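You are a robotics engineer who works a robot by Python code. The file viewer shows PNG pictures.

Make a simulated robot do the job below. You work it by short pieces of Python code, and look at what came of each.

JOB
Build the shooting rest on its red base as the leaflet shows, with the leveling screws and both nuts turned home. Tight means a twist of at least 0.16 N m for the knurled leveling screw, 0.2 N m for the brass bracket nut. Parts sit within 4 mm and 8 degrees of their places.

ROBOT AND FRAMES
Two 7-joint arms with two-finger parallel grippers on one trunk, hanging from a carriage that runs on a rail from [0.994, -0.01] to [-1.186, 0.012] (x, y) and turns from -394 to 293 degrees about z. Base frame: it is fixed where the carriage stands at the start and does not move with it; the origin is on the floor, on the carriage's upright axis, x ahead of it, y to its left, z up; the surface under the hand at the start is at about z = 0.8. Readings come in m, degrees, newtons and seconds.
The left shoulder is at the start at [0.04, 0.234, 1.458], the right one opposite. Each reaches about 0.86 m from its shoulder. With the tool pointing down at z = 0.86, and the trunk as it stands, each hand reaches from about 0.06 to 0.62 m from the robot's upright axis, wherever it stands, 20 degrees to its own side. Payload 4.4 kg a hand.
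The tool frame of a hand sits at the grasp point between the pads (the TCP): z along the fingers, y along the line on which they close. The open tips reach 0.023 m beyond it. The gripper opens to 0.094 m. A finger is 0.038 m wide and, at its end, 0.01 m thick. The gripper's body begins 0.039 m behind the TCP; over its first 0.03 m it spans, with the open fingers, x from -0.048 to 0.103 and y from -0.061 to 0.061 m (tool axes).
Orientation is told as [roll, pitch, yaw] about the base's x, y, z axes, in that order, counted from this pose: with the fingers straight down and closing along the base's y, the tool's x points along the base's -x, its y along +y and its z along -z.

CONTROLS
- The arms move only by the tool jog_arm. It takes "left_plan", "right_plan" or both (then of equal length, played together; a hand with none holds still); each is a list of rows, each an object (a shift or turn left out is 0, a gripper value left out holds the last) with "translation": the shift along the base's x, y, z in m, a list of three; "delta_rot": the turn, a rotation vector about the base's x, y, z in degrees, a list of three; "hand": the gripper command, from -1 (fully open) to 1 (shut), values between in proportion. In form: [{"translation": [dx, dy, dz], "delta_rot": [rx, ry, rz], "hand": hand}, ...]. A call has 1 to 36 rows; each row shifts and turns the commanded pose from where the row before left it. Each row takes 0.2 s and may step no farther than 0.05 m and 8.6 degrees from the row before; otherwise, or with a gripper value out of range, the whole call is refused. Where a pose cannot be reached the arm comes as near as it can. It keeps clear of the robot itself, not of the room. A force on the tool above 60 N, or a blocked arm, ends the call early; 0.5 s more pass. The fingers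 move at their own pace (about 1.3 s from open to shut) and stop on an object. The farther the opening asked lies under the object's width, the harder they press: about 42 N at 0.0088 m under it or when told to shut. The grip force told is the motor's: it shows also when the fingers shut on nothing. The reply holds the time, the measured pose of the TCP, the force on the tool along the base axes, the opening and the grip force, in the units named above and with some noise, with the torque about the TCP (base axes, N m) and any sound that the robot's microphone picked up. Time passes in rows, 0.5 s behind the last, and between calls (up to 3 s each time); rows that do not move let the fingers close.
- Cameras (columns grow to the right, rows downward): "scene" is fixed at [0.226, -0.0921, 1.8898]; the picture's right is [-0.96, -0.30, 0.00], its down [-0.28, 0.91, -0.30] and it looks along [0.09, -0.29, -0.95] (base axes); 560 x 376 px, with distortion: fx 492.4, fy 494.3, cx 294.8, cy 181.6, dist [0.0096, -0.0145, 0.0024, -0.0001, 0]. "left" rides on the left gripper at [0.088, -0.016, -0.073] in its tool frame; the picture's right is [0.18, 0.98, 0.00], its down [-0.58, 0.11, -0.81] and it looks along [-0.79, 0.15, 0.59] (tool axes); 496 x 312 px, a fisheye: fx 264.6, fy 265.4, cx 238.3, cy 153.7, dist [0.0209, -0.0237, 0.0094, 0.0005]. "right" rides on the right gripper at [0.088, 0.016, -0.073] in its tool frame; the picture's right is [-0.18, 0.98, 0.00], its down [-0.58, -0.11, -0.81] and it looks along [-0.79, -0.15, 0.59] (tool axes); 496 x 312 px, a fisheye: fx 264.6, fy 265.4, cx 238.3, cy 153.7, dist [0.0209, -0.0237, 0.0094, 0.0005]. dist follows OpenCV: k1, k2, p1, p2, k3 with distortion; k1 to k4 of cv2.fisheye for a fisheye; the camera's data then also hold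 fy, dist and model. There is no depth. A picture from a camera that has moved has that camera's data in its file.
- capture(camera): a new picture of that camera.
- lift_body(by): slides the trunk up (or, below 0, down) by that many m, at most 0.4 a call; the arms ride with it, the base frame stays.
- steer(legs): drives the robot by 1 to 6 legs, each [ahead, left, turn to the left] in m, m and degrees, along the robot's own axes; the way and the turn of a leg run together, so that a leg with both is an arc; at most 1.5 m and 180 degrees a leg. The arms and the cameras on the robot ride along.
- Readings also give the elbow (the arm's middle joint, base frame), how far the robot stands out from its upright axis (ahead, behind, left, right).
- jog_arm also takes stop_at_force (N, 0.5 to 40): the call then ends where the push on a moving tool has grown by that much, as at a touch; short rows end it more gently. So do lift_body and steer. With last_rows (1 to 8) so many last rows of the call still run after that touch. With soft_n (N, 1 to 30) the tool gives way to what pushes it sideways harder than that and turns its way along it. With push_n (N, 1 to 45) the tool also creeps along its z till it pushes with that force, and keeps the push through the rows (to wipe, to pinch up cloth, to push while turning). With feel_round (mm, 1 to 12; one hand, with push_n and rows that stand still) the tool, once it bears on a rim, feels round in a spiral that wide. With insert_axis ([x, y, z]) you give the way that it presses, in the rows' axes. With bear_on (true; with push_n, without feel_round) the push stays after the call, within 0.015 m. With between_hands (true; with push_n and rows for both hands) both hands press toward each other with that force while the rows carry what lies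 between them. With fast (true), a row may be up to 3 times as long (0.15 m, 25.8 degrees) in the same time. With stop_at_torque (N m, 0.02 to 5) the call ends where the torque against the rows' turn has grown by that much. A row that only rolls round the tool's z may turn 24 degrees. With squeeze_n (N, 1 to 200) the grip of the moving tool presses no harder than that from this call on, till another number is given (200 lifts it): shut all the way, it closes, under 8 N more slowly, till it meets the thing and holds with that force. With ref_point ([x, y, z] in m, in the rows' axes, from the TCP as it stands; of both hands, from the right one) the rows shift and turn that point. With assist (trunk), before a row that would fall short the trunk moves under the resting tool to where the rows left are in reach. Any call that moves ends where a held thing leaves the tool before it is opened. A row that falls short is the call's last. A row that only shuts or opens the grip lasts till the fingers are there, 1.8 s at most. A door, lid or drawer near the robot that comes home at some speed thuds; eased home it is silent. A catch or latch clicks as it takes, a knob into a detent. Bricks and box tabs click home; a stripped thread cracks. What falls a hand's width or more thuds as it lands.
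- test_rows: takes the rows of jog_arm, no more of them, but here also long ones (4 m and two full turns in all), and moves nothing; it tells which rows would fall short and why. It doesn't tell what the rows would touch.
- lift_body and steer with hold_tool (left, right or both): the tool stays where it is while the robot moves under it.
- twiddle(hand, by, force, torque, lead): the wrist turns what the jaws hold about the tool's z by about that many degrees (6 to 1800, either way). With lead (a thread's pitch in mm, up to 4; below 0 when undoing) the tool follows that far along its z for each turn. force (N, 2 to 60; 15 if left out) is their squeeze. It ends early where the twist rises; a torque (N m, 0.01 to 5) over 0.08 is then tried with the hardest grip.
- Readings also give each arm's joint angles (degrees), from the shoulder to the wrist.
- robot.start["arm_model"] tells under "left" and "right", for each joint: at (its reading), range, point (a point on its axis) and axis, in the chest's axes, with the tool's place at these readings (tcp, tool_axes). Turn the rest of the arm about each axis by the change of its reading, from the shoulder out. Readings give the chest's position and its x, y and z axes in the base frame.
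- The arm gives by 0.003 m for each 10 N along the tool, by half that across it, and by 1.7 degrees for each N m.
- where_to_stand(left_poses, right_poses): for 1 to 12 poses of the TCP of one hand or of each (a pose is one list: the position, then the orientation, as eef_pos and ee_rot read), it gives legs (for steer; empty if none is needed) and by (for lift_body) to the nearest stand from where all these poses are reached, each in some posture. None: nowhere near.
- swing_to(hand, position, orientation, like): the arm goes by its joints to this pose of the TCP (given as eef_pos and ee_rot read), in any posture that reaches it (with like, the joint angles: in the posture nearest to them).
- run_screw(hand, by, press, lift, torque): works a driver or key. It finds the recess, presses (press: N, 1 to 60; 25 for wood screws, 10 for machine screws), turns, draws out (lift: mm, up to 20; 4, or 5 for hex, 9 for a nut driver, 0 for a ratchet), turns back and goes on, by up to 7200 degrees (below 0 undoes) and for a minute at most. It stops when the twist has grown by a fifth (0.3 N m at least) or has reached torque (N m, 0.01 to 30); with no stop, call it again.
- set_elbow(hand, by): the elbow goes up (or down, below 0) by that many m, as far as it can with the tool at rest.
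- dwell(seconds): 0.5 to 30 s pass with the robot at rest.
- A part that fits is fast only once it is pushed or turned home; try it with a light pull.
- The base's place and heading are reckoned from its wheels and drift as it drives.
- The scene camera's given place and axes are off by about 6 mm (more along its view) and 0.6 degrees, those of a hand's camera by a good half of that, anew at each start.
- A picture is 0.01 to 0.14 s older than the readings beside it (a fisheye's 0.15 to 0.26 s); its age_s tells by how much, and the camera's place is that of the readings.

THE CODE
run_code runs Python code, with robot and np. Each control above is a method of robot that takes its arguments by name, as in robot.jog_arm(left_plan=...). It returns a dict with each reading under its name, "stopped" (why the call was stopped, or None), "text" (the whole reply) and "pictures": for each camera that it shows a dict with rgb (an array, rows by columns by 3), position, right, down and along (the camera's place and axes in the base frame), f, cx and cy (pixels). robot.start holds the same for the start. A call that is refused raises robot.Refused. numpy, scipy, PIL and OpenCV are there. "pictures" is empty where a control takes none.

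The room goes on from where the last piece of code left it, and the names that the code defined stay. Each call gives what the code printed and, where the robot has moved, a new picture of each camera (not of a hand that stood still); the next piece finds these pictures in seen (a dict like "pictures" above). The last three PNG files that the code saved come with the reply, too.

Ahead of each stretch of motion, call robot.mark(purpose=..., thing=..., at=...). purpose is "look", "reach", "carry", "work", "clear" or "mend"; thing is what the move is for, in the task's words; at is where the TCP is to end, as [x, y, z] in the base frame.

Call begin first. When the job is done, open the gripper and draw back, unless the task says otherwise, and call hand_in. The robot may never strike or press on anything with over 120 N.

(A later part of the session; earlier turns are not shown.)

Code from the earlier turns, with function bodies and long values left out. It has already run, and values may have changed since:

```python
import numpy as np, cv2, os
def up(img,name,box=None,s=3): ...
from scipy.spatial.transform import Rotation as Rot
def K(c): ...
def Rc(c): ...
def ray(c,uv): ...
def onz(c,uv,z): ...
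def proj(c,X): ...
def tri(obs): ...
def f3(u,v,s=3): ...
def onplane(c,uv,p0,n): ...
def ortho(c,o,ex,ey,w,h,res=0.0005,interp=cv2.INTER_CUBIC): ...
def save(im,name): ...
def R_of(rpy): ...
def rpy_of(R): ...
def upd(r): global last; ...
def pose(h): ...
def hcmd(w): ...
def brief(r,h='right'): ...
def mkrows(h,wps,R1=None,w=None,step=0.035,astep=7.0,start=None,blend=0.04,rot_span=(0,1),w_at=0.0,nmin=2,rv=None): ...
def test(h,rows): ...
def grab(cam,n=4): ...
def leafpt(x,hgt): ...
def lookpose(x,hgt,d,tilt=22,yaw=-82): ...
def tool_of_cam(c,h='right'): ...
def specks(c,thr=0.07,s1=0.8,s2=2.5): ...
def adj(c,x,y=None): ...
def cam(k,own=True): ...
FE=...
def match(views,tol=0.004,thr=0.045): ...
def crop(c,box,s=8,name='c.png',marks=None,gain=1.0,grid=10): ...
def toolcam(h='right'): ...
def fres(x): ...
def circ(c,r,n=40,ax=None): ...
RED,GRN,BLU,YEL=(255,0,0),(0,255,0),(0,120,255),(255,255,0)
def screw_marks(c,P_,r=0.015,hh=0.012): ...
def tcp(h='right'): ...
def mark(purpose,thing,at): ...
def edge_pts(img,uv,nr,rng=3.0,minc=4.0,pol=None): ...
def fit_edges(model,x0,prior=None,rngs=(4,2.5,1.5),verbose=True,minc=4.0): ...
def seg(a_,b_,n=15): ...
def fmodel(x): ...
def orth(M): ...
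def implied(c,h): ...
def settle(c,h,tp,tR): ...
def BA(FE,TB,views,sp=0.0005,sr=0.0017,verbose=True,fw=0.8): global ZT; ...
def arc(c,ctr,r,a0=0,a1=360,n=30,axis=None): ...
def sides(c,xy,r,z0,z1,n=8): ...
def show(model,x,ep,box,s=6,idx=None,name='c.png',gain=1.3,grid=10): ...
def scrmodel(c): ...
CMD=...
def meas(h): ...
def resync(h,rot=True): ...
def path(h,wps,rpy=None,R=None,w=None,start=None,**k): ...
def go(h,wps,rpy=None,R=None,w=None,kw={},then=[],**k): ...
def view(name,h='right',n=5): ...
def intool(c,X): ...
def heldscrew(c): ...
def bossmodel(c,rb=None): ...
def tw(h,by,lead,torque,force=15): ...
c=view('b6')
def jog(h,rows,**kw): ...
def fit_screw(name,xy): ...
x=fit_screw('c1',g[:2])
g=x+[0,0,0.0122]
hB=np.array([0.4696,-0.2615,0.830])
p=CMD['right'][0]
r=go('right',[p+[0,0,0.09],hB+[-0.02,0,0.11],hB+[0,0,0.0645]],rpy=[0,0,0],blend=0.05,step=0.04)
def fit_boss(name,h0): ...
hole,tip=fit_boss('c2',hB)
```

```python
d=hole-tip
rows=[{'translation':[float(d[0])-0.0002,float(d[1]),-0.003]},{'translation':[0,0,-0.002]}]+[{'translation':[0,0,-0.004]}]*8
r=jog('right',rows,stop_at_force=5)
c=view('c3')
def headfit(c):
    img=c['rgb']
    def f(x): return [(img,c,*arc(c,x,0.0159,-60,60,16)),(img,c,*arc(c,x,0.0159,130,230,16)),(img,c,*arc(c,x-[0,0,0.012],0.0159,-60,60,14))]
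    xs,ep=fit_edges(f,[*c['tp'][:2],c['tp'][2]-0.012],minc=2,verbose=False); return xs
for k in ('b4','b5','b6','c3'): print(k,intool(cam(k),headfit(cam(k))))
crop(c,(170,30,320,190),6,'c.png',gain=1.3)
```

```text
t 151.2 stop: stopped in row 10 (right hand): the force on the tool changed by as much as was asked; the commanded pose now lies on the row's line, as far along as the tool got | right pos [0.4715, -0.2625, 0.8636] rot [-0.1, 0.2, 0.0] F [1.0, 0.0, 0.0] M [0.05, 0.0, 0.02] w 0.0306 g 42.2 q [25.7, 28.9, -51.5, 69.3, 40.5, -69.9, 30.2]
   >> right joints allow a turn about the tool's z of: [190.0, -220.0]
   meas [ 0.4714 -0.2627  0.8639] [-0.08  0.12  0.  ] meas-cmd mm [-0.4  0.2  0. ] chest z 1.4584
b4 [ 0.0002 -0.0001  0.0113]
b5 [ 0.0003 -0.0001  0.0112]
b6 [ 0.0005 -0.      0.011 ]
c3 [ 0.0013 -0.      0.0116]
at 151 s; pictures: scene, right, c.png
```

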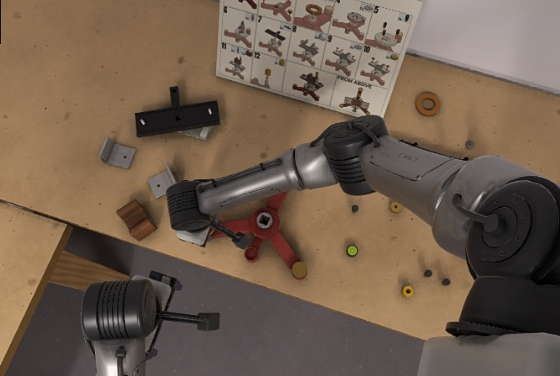

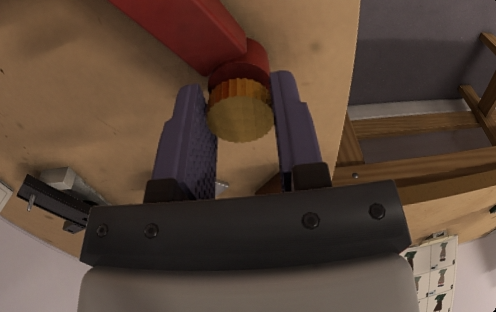

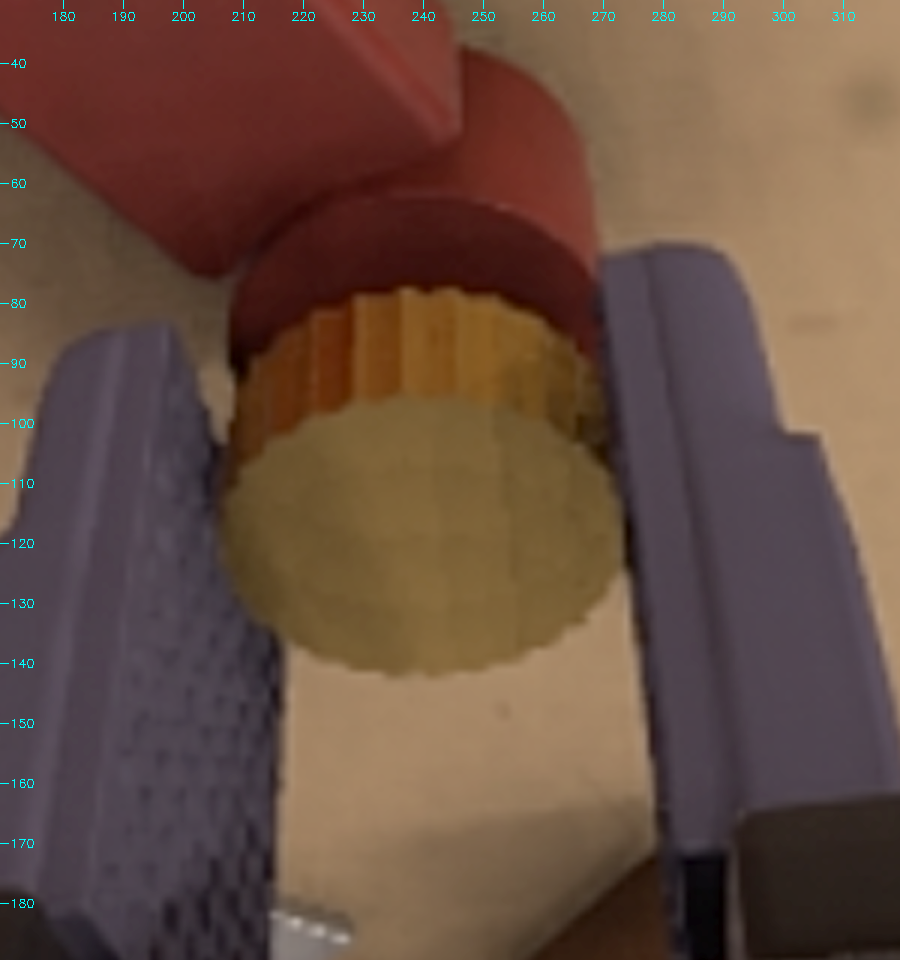

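```python
mark('work','knurled leveling screw',CMD['right'][0]-[0,0,0.005])
r=tw('right',1800,1.25,0.21)
c=view('c4'); print(intool(c,headfit(c))); crop(c,(170,30,320,190),6,'c.png',gain=1.3)
```

```text
t 217.6 stop: None | right pos [0.4706, -0.2631, 0.8611] rot [-0.7, -0.1, -170.9] F [0.1, -0.7, 0.0] M [-0.01, -0.02, 0.02] w 0.0479 g 0.1 q [13.8, -4.5, 12.9, 68.5, -6.7, -81.5, 160.5]
   >> fingers rolled: 1070.0 | strokes: 7
   meas [ 0.4705 -0.263   0.8605] [  -0.74   -0.1  -170.91] meas-cmd mm [-1.3 -0.1 -3.4]
[-0.0004 -0.0001  0.0112]
at 218 s; pictures: scene, right, c.png
```

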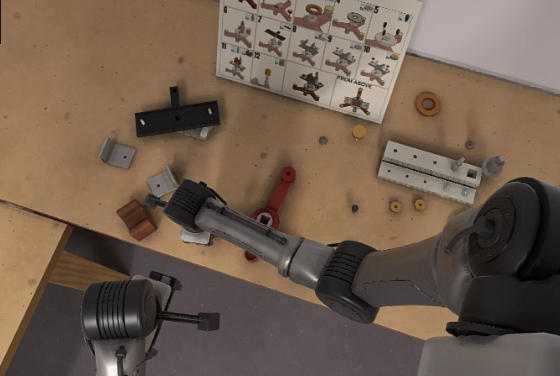

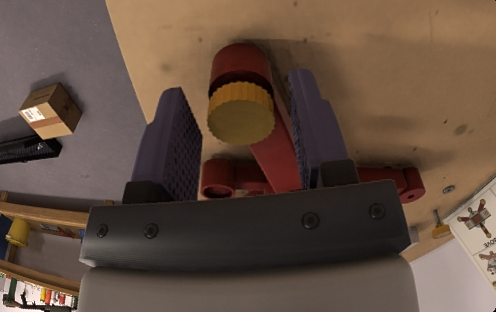

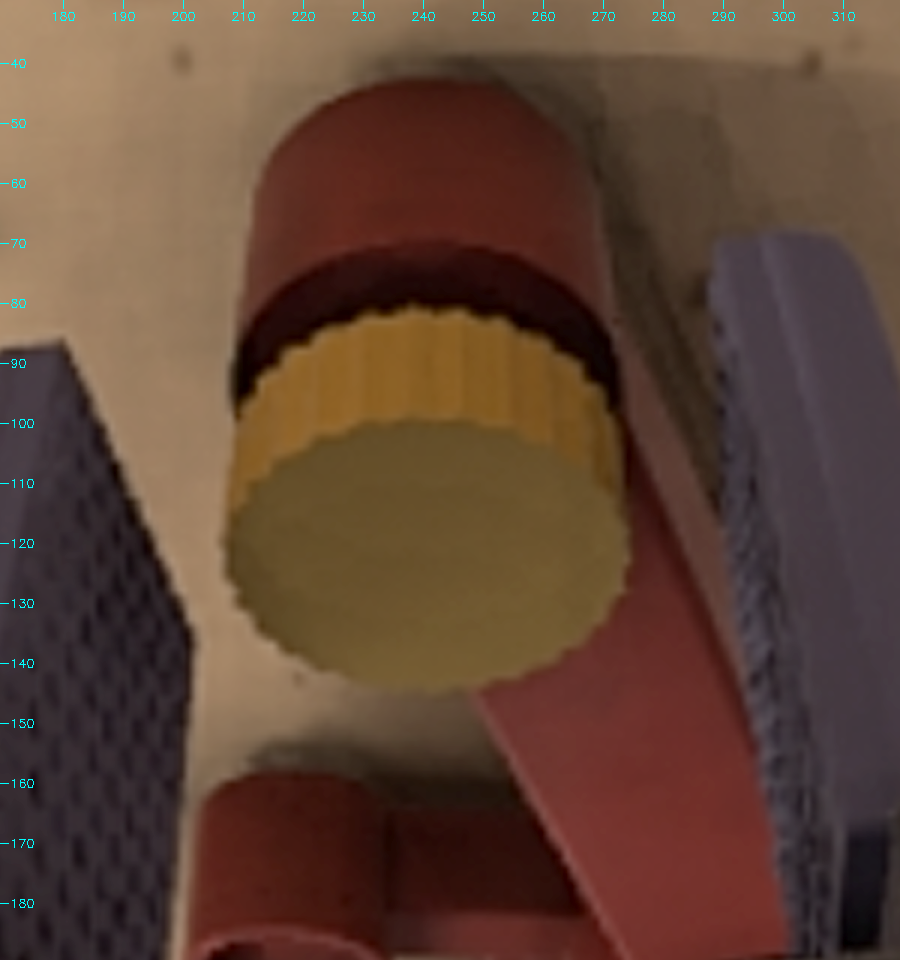

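```python
r=tw('right',720,1.25,0.21)
c=view('c5'); print(intool(c,headfit(c))); crop(c,(170,30,320,190),6,'c.png',gain=1.3)
```

```text
t 257.3 stop: the twist at the wrist rose to the torque asked for | right pos [0.4708, -0.2605, 0.8598] rot [-0.4, 0.6, -111.9] F [-0.1, 0.3, 0.8] M [0.04, -0.03, 0.0] w 0.0482 g 0.1 q [13.2, 7.8, -7.4, 68.4, 10.1, -80.9, 115.7]
   >> fingers rolled: 312.0 | strokes: 4 | stopped: the twist at the wrist rose to the torque asked for
   meas [ 0.4708 -0.2623  0.8596] [  -0.37    0.63 -111.9 ] meas-cmd mm [ 0.3  0.7 -0.9]
[-0.0005 -0.0002  0.0118]
at 257 s; pictures: scene, right, c.png
```

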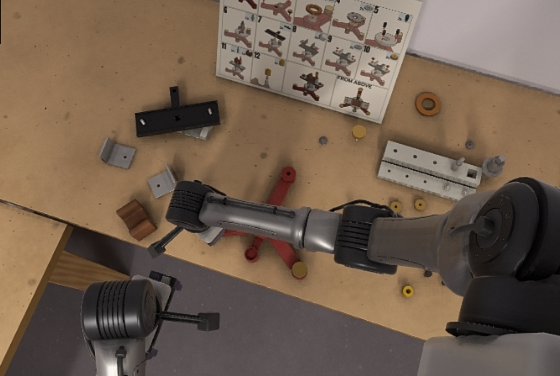

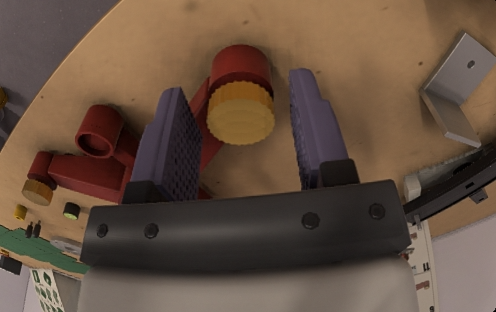

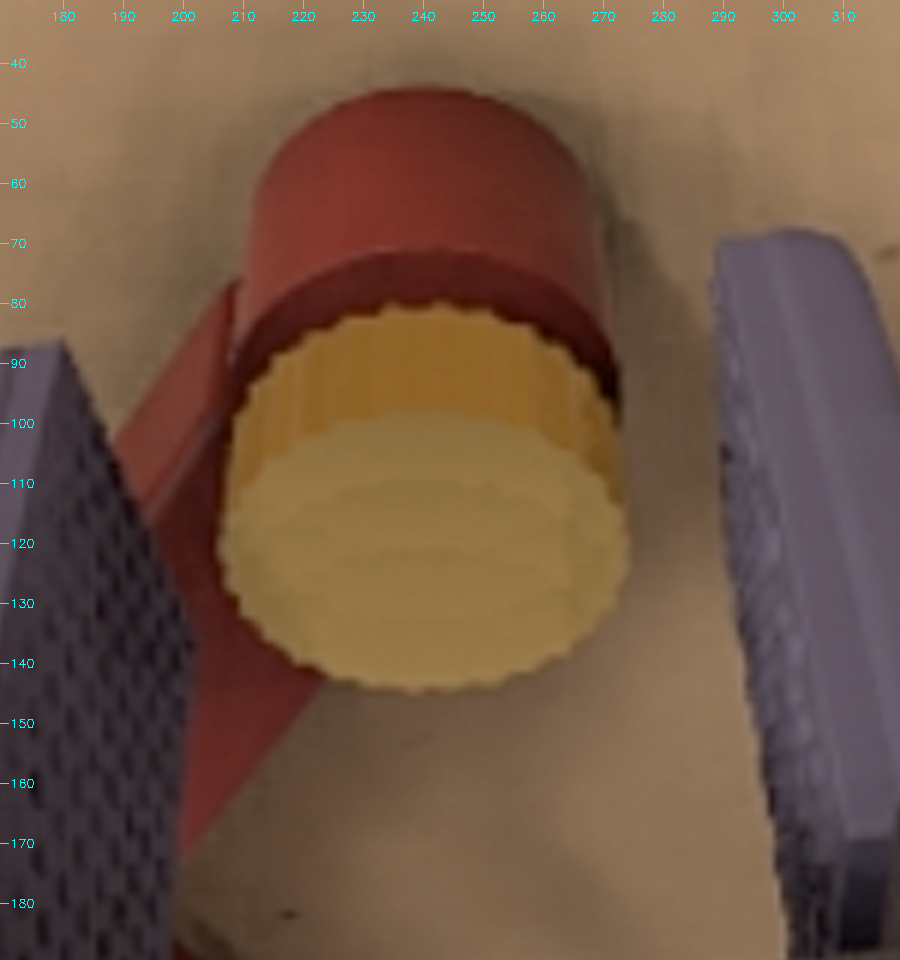

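```python
g=np.array([0.217,-0.579,0.856]); p=CMD['right'][0]
mark('reach','knurled leveling screw',g)
rows=path('right',[p+[0,0,0.065],g+[0.02,0.025,0.065],g+[0,0,0.032]],rpy=[0,0,-85],w=0.054,blend=0.04,rot_span=(0.1,1),step=0.04)
t=test('right',rows)
if 'every row' in t['text']:
    r=jog('right',rows); x=fit_screw('d1',g[:2])
```

```text
15 rows: every row is in reach
t 260.7 stop: None | right pos [0.2151, -0.5783, 0.8879] rot [0.1, -0.1, -85.2] F [-0.5, 0.1, 0.3] M [-0.04, 0.01, 0.01] w 0.0543 g 0.0 q [-25.9, 36.6, 17.0, 84.0, 42.7, -70.3, 67.0]
   >> right joints allow a turn about the tool's z of: [210.0, -270.0]
   meas [ 0.216  -0.5788  0.8869] [  0.14  -0.07 -85.18] meas-cmd mm [-1.   0.2 -1.1] chest z 1.4579
fit [ 0.2177 -0.5801  0.842 ] sd [0.07 0.24 0.32] n [40, 14, 6] med px 0.2519085548602544
in tool [-0.0011  0.0004  0.0461]
at 261 s; pictures: scene, right, c.png
```

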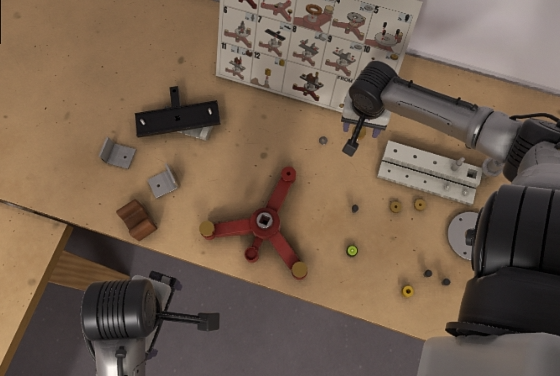

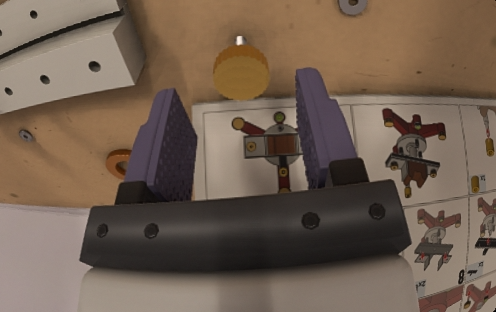

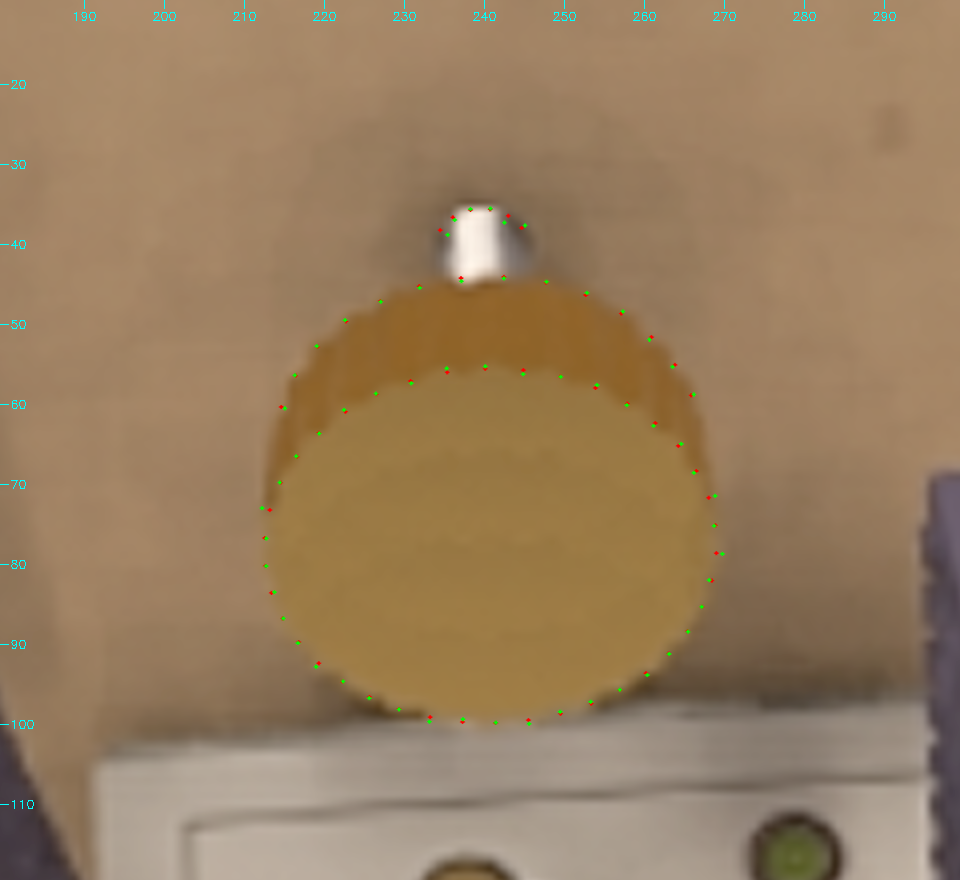

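```python
c=cam('d1'); g=c['tp']+c['tR']@np.array([0.0003,0.0005,0.0443-0.012])
r=go('right',g,step=0.015,then=[{'hand':1.0}])
assert 0.028<r['right_gripper_width']<0.032
hA=np.array([0.3425,-0.4368,0.830]); p=CMD['right'][0]
mark('carry','knurled leveling screw',hA+[0,0,0.034])
r=go('right',[p+[0,0,0.055],hA+[0,0,0.08],hA+[0,0,0.0645]],rpy=[0,0,-40],blend=0.03,step=0.035,rot_span=(0.2,1))
hole,tip=fit_boss('d2',hA)
```

```text
t 262.7 stop: None | right pos [0.2171, -0.5788, 0.8554] rot [0.1, -0.2, -85.2] F [0.0, -0.1, 0.2] M [-0.02, -0.03, -0.01] w 0.0299 g 41.7 q [-22.3, 35.1, 14.4, 77.2, 41.4, -66.5, 64.5]
   >> right joints allow a turn about the tool's z of: [210.0, -260.0]
   meas [ 0.217  -0.5797  0.8548] [  0.1   -0.18 -85.27] meas-cmd mm [-0.5 -1.  -0.9] chest z 1.4579
t 265.2 stop: None | right pos [0.3419, -0.4358, 0.8944] rot [-0.2, -0.1, -39.9] F [-1.0, -0.9, -1.6] M [-0.02, -0.01, 0.0] w 0.0299 g 42.1 q [-7.6, 37.2, -9.1, 89.9, 35.7, -76.9, 47.5]
   >> right joints allow a turn about the tool's z of: [180.0, -250.0]
   meas [ 0.3424 -0.436   0.8945] [ -0.18  -0.11 -39.88] meas-cmd mm [-0.1  0.8  0. ] chest z 1.4579
fit [ 0.3435 -0.4374  0.8254  0.0249] sd [0.18 0.21 0.47 0.3 ] n [30, 10, 13] med px 0.10558740820163445
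fit [ 0.3421 -0.4367  0.8837 -0.0082  0.0087] sd [0.19 0.22 0.26 3.27 3.44] n [16, 16, 14, 6, 12] med px 0.1823999777634722
tool: hole [-0.001   0.0004  0.0691] head [ 0.0004 -0.0002  0.0108] tip [0.001  0.     0.0543] world hole-tip [ 0.0018 -0.001  -0.0148]
at 265 s; pictures: scene, right, c.png
```

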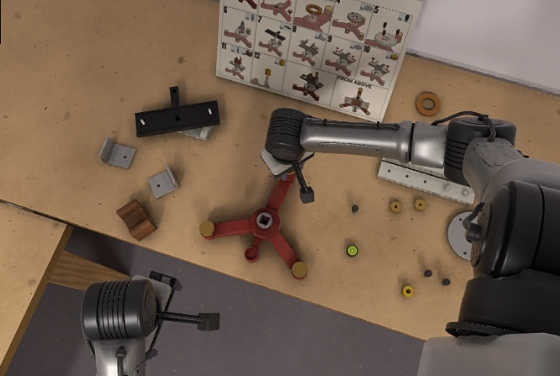

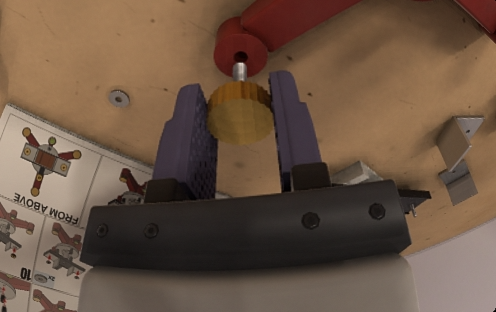

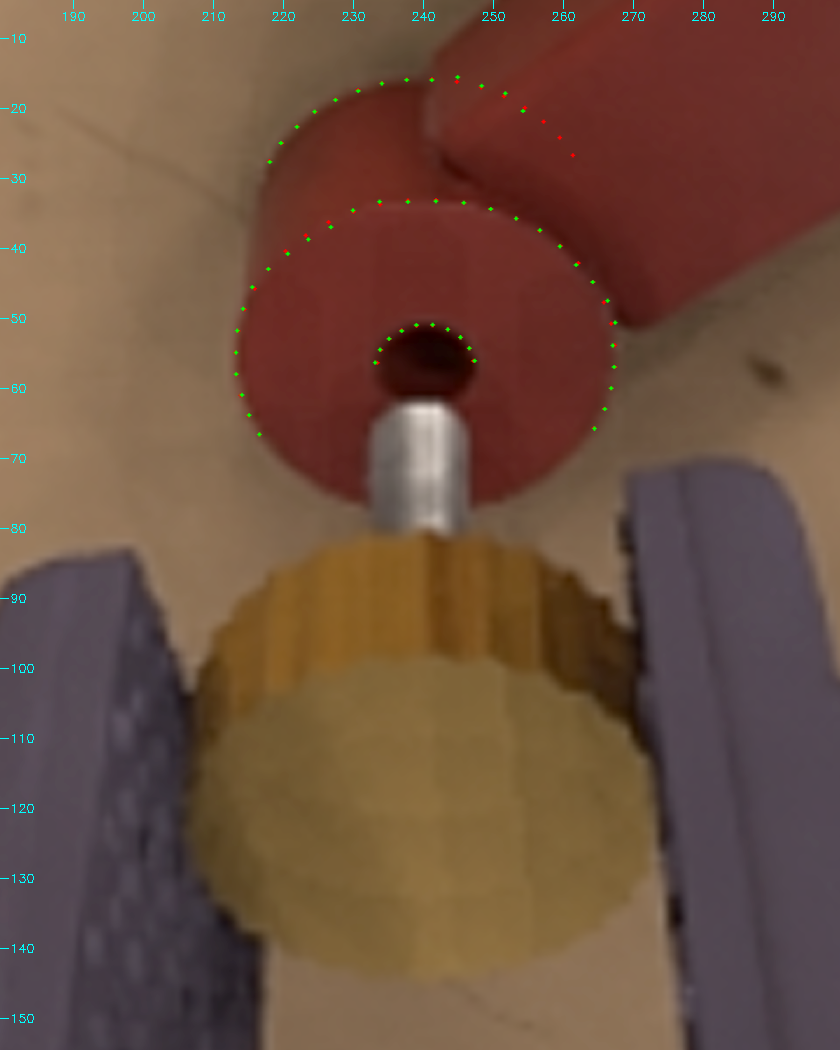

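```python
FE['legA']['d2']=tuple(proj(cam('d2'),hole))
for k in ['scr1','scr2','scr3']: FE.pop(k,None)
views=['R0','a1','a2','b1','S1','L3','b3','c1','c2','c4','c5','d1','d2']
for it in range(2):
    TB=match(views,0.004 if it==0 else 0.002); print(len(TB))
    PT=BA(FE,TB,views,verbose=it==1,sp=0.001,sr=0.003)
```

```text
54
56
right [-1.5433 -1.2453 -2.2323] [-0.1809  0.4439  0.216 ] sd [0.1758 0.1823 0.0872] in tool [ 0.0905  0.015  -0.073 ]
scene [ 2.9548 -0.8542 10.069 ] [ 0.344   0.1522 -0.3575]
ZT 0.7994227216600234 0.0005217241221314878
fingers 0.34054790970837645
R0 20 rms 0.13 [ 0.43 -0.71  1.01 -0.03 -0.01  0.03]
a1 29 rms 0.1 [ 0.63 -1.41 -0.7  -0.28 -0.13  0.03]
a2 18 rms 0.13 [-0.48 -0.3  -0.49 -0.05  0.07  0.01]
b1 9 rms 0.12 [-0.24  1.15  0.5  -0.08 -0.19 -0.85]
S1 46 rms 0.14 
L3 7 rms 0.07 [ 0.01  0.02 -0.12 -0.03  0.03 -0.12]
b3 10 rms 0.12 [-0.11 -0.18 -0.53  0.02  0.04  0.14]
c1 10 rms 0.12 [ 0.04 -1.11 -0.6  -0.04  0.07  0.  ]
c2 9 rms 0.18 [0.59 1.36 0.36 0.09 0.12 0.13]
c4 8 rms 0.21 [-0.4   0.54 -0.9   0.11  0.04  0.07]
c5 4 rms 0.06 [-0.69 -0.24 -0.9   0.02  0.03  0.06]
d1 7 rms 0.08 [ 0.09  0.03  1.08  0.04  0.11 -0.19]
d2 12 rms 0.08 [ 0.17  1.06  3.58 -0.19  0.09 -0.8 ]
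legA [ 0.3422 -0.4374  0.8294] [0.4 0.5 0.7]
legC [ 0.2549 -0.238   0.8296] [0.5 0.6 1. ]
hub [ 0.3554 -0.3123  0.8627] [0.5 0.5 0.6]
nut1 [ 0.0906 -0.4417  0.8114] [0.6 0.7 0.7]
nut2 [ 0.0396 -0.463   0.8111] [0.7 0.8 0.7]
plate [ 0.6315 -0.4892  0.8301] [1.  0.8 0.8]
vial [ 0.1584 -0.3156  0.8167] [0.4 0.7 0.9]
at 265 s; pictures: none, as the robot has not moved
```

```python
d=hole-tip
rows=[{'translation':[float(d[0])*0.85,float(d[1])*0.85,-0.004]},{'translation':[0,0,-0.004]}]+[{'translation':[0,0,-0.004]}]*8
r=jog('right',rows,stop_at_force=5)
c=view('d3'); print(intool(c,headfit(c))); crop(c,(170,30,320,190),6,'c.png',gain=1.3)
```

```text
t 267.6 stop: stopped in row 9 (right hand): the force on the tool changed by as much as was asked; the commanded pose now lies on the row's line, as far along as the tool got | right pos [0.344, -0.4371, 0.8639] rot [-0.1, -0.1, -40.1] F [-1.0, 0.6, 0.6] M [0.03, -0.04, 0.02] w 0.0299 g 41.9 q [-5.7, 35.1, -10.6, 83.1, 34.6, -72.6, 45.0]
   >> right joints allow a turn about the tool's z of: [190.0, -240.0]
   meas [ 0.3437 -0.4376  0.8633] [ -0.11  -0.06 -40.06] meas-cmd mm [-0.3  0.1  0. ] chest z 1.4579
[ 0.0008 -0.0001  0.0105]
at 268 s; pictures: scene, right, c.png
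```

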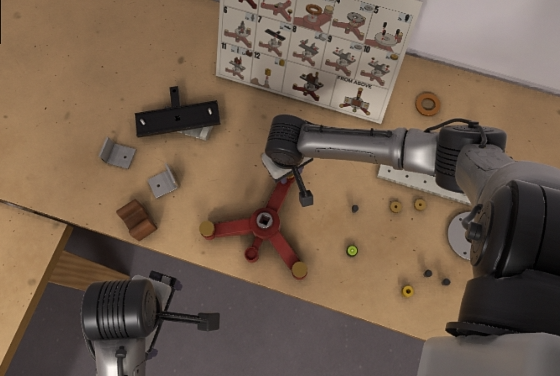

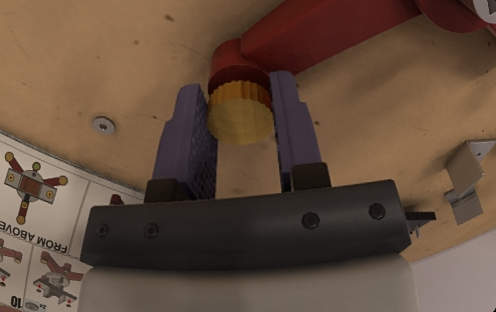

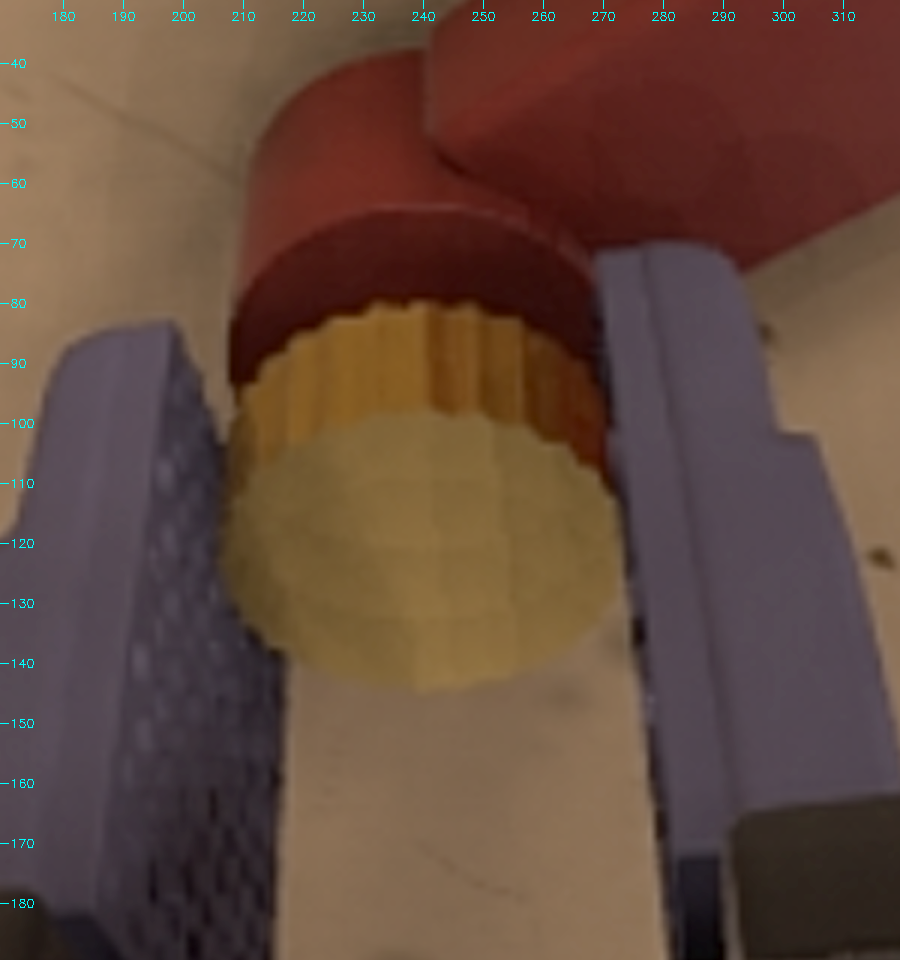

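```python
mark('work','knurled leveling screw',CMD['right'][0]-[0,0,0.005])
r=tw('right',1800,1.25,0.21)
if not r['stopped']: r=tw('right',720,1.25,0.21)
c=view('d4'); print(intool(c,headfit(c))); crop(c,(170,30,320,190),6,'c.png',gain=1.3)
```

```text
t 334.0 stop: None | right pos [0.3409, -0.4374, 0.8586] rot [0.0, -0.1, 149.1] F [0.5, 0.0, -0.8] M [-0.02, -0.01, 0.03] w 0.0473 g 0.1 q [12.7, -10.4, 55.7, 82.3, -16.5, -81.5, 158.6]
   >> fingers rolled: 1070.0 | strokes: 7
   meas [ 0.3406 -0.4385  0.8585] [  0.03  -0.08 149.17] meas-cmd mm [-3.4 -0.8 -4.8]
t 381.2 stop: the twist at the wrist rose to the torque asked for | right pos [0.3419, -0.4367, 0.8572] rot [0.1, 0.5, -32.7] F [-0.4, -0.1, 0.2] M [-0.02, -0.01, 0.0] w 0.0473 g 0.0 q [-4.7, 15.7, 13.9, 81.5, 16.8, -81.5, 16.9]
   >> fingers rolled: 353.0 | strokes: 5 | stopped: the twist at the wrist rose to the torque asked for
   meas [ 0.342  -0.4371  0.8567] [  0.15   0.48 -32.67] meas-cmd mm [ 1.4  1.3 -1.8]
[-0.0003  0.0001  0.0094]
at 381 s; pictures: scene, right, c.png
```

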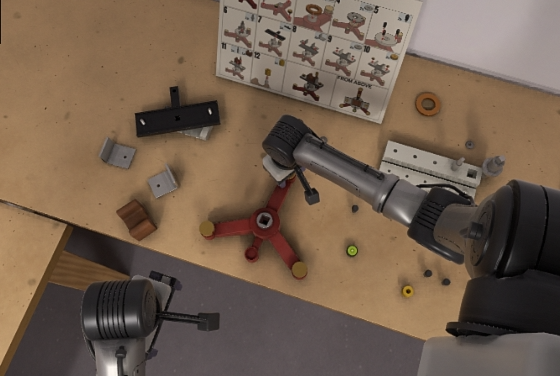

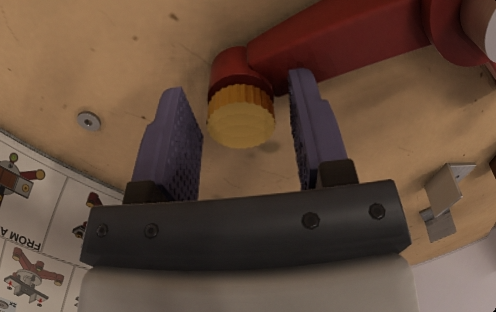

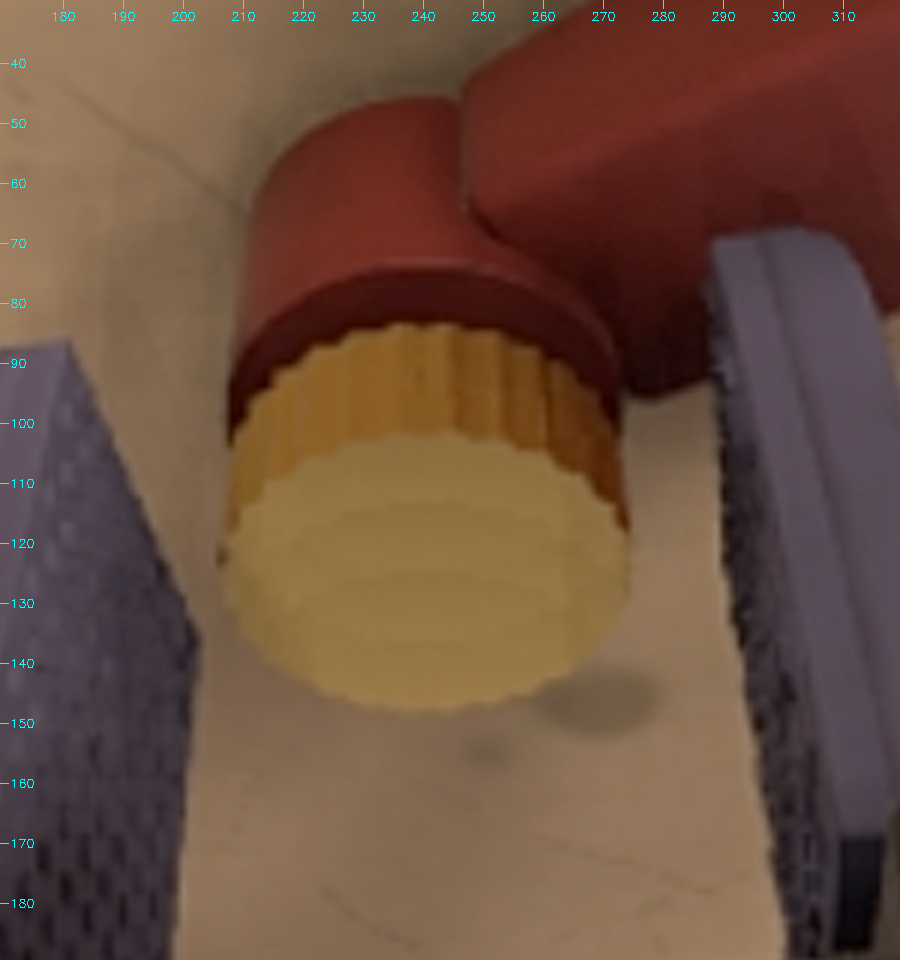

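```python
def cylfit(ks,x0,prior=None,top=(0,360),bottom=(-65,65),rngs=(4,2.5,1.5),minc=3,zb=None):
    cs=[cam(k) for k in ks]
    def f(x):
        X,Y,zt,r,z0=x; out=[]
        for c in cs:
            out.append((c['rgb'],c,*arc(c,[X,Y,zt],r,top[0],top[1],24)))
            if bottom: out.append((c['rgb'],c,*arc(c,[X,Y,z0],r,bottom[0],bottom[1],12)))
        return out
    x,ep=fit_edges(f,x0,prior=prior,rngs=rngs,minc=minc); return x,f,ep
def around(c,X,hw=35,hh=None):
    u,v=proj(c,X); hh=hh or hw; return (int(u-hw),int(v-hh),int(u+hw),int(v+hh))
x,f,ep=cylfit(['a2'],[0.1585,-0.3155,0.817,0.011,0.8],top=(100,260),prior=lambda x:[(x[4]-0.7995)/0.0003])
A=show(f,x,ep,around(cam('a2'),x[:3]),8,name=None)
cup0=np.array([0.3634,-0.2375,0.835])
ims=[crop(cam(k),around(cam(k),cup0),8,None,[(proj(cam(k),circ(cup0,0.014,20)),GRN)],gain=1.4) for k in ('a2','c5','R0','c4','S')]
save(np.vstack([np.hstack([A]+ims[:2]),np.hstack(ims[2:])]),'c.png')
```

```text
fit [ 0.1584 -0.3154  0.8158  0.0105  0.7995] sd [0.14 0.55 1.01 0.36 0.3 ] n [24, 12] med px 0.12715936952928839
Traceback (most recent call last):
  File "code39", line 17, in <module>
    save(np.vstack([np.hstack([A]+ims[:2]),np.hstack(ims[2:])]),'c.png')
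                                           ~~~~~~~~~^^^^^^^^^
ValueError: all the input array dimensions except for the concatenation axis must match exactly, but along dimension 0, the array at index 0 has size 552 and the array at index 1 has size 560
at 381 s; pictures: none, as the robot has not moved
```

```python
def around(c,X,hw=35,hh=None):
    u,v=np.round(proj(c,X)).astype(int); hh=hh or hw; return (int(u-hw),int(v-hh),int(u+hw),int(v+hh))
def tile(ims,n,name='c.png'):
    H=max(i.shape[0] for i in ims);W=max(i.shape[1] for i in ims); rows=(len(ims)+n-1)//n
    out=np.zeros((H*rows,W*n,3),np.uint8)
    for j,i in enumerate(ims): out[(j//n)*H:(j//n)*H+i.shape[0],(j%n)*W:(j%n)*W+i.shape[1]]=i
    save(out,name)
tile([A]+ims,3)
```

```text
at 381 s; pictures: c.png
```

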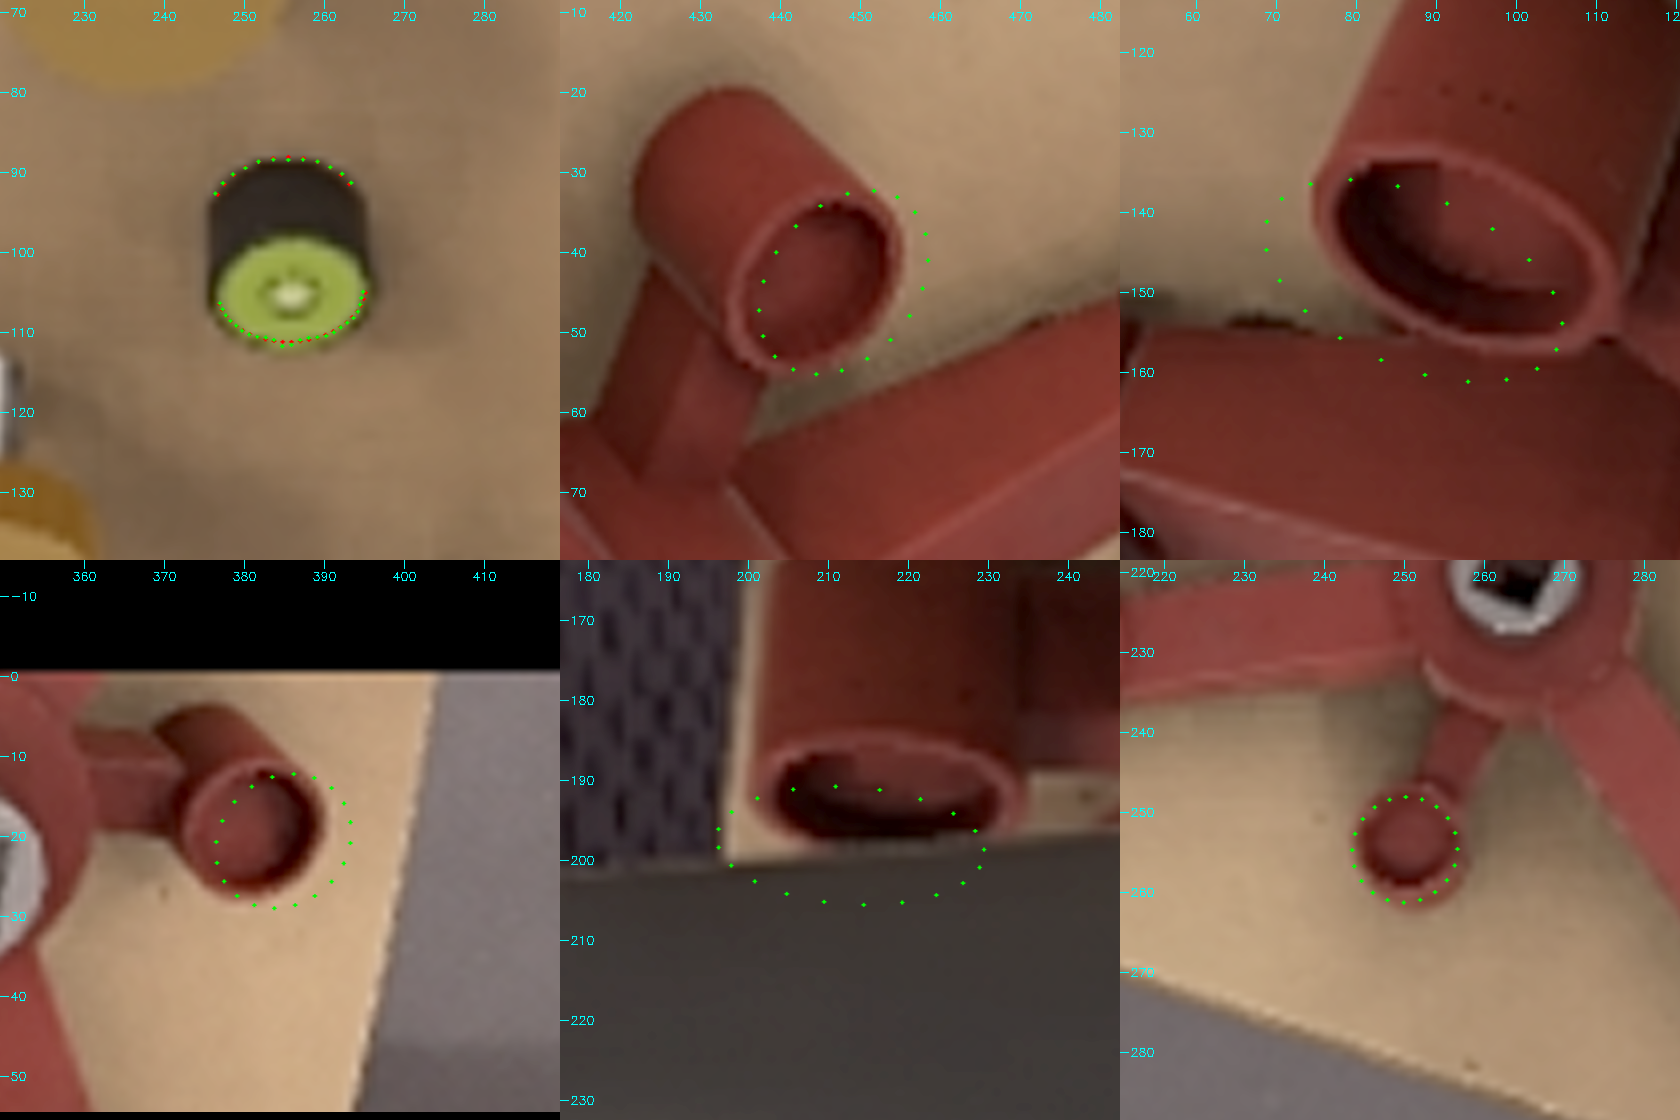

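```python
X,e=tri([(cam('a2'),(444.3,44.2)),(cam('c5'),(93.5,144.5)),(cam('R0'),(380.5,19.5)),(cam('c4'),(218,192)),(cam('S'),(250.7,254.5))]); print(X,e)
def cupmodel(ks):
    cs=[cam(k) for k in ks]
    def f(x):
        X,Y,zt,ri,dp=x; out=[]
        for c in cs:
            out.append((c['rgb'],c,*arc(c,[X,Y,zt],ri,0,360,24)))
            out.append((c['rgb'],c,*arc(c,[X,Y,zt-dp],ri,145,215,8)))
        return out
    return f
f=cupmodel(['c5']); x,ep=fit_edges(f,[*X,0.012,0.006],prior=lambda x:[(x[2]-X[2])/0.0003],rngs=(3,1.5,1.2))
A=show(f,x,ep,around(cam('c5'),X,25),14,name=None,gain=1.6)
f=cupmodel(['a2']); x2,ep=fit_edges(f,x,prior=lambda x:[(x[2]-X[2])/0.0003],rngs=(2,1.5,1.2))
B=show(f,x2,ep,around(cam('a2'),X,25),14,name=None,gain=1.6); tile([A,B],2)
```

```text
[ 0.3637 -0.241   0.8288] [array([ 0.1, -0.7]), array([0.4, 0.1]), array([ 0.7, -0.5]), array([-0.7, -0.1]), array([ 0. , -0.9])]
fit [ 0.3626 -0.2411  0.8288  0.0125  0.0058] sd [0.47 0.19 0.3  0.09 0.17] n [24, 8] med px 0.12398955417254268
fit [ 0.3644 -0.2415  0.8288  0.0125  0.0092] sd [0.33 0.23 0.3  0.11 0.41] n [24, 8] med px 0.10477751487731478
at 381 s; pictures: c.png
```

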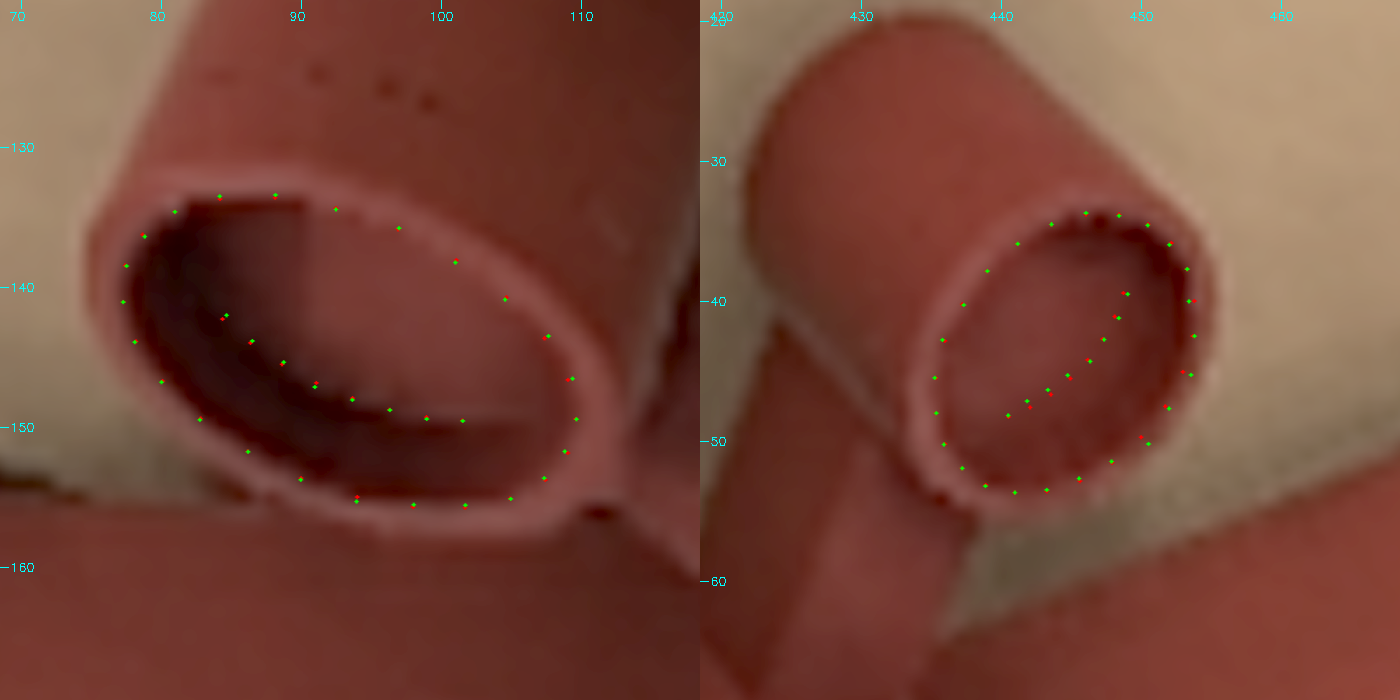

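```python
STILL=[{},{}]
STILL=[{'translation':[0,0,0]}]*2
vial=np.array([0.1584,-0.3154,0.816]); g=vial+[0,0,0.0155]; p=CMD['right'][0]
mark('reach','bubble level vial',g)
rows=path('right',[p+[0,0,0.055],g+[0,0,0.075],g+[0,0,0.03]],rpy=[0,0,-96],w=0.044,blend=0.04,rot_span=(0.12,0.9),step=0.04)+STILL[:1]
t=test('right',rows)
r=jog('right',rows); c=view('e1')
def vialmodel(c):
    def f(x):
        X,Y,zt,r,z0,rg=x; img=c['rgb']
        return [(img,c,*arc(c,[X,Y,zt],rg,-100,100,16)),(img,c,*arc(c,[X,Y,z0],r,-70,70,14)),(img,c,*sides(c,[X,Y],r,z0+0.003,zt-0.003,5))]
    return f
f=vialmodel(c); x,ep=fit_edges(f,[*vial,0.012,0.8,0.0103],prior=lambda x:[(x[4]-0.8002)/0.0002]); print(intool(c,x[:3])); show(f,x,ep,around(c,x[:3],50),9)
```

```text
15 rows: every row is in reach
t 384.9 stop: None | right pos [0.16, -0.3143, 0.8628] rot [0.1, -0.1, -96.1] F [-0.4, -0.1, 0.2] M [-0.02, 0.02, 0.0] w 0.0434 g 0.0 q [-32.8, -2.9, 15.8, 109.4, 6.3, -76.9, 79.9]
   >> right joints allow a turn about the tool's z of: [20.0, -360.0]
   meas [ 0.1599 -0.315   0.8618] [  0.18  -0.04 -96.15] meas-cmd mm [1.5 0.4 0.3] chest z 1.4584
fit [ 0.1589 -0.3146  0.8159  0.0117  0.8002  0.01  ] sd [0.07 0.2  0.32 0.1  0.2  0.08] n [16, 14, 10] med px 0.09536892513326244
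[0.0009 0.0003 0.0456]
at 385 s; pictures: scene, right, c.png
```

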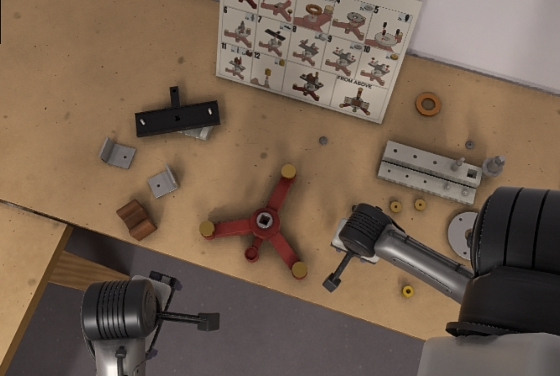

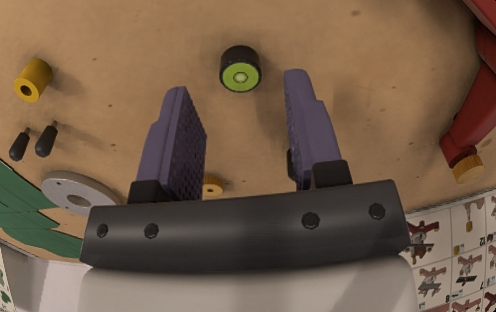

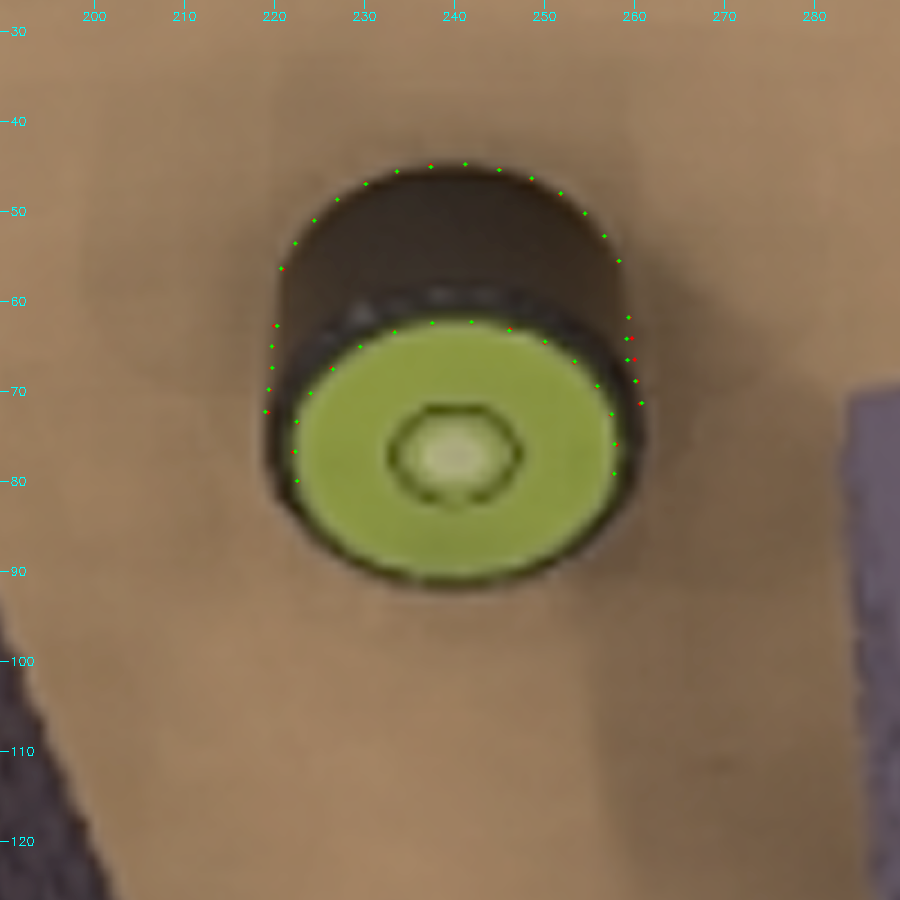

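```python
g=np.array([x[0],x[1],0.831])
r=go('right',g,step=0.015,then=[{'hand':1.0}],kw=dict(squeeze_n=20))
assert 0.02<r['right_gripper_width']<0.026
view('e2')
cup=np.array([0.3635,-0.241,0.829]); p=CMD['right'][0]
mark('carry','bubble level vial',cup+[0,0,0.025])
r=go('right',[p+[0,0,0.075],cup+[0,0,0.077],cup+[0,0,0.041]],blend=0.035,step=0.035,then=STILL[:1])
c=view('e3'); crop(c,(180,20,300,150),8,'c.png',[(proj(c,circ(cup,0.0125)),GRN),(proj(c,circ(cup,0.015)),GRN)],gain=1.4)
```

```text
t 387.9 stop: None | right pos [0.1589, -0.3144, 0.8321] rot [0.0, 0.0, -96.0] F [-0.4, -0.3, 0.1] M [0.0, -0.02, -0.03] w 0.0223 g 19.5 q [-31.1, -2.9, 15.7, 102.9, 5.9, -72.2, 79.3]
   >> right joints allow a turn about the tool's z of: [20.0, -360.0]
   meas [ 0.1594 -0.3142  0.8324] [ -0.03   0.02 -96.02] meas-cmd mm [0.5 0.4 1.4] chest z 1.4584
t 391.0 stop: None | right pos [0.3641, -0.2406, 0.8702] rot [0.0, 0.0, -96.0] F [-0.4, 0.3, -0.2] M [-0.02, -0.02, -0.03] w 0.0223 g 19.8 q [-4.2, -5.6, 7.3, 90.9, -5.1, -86.1, 88.8]
   >> right joints allow a turn about the tool's z of: [20.0, -360.0]
   meas [ 0.3641 -0.2407  0.8698] [  0.    -0.03 -96.03] meas-cmd mm [ 0.6  0.3 -0.2] chest z 1.4604
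at 391 s; pictures: scene, right, c.png
```

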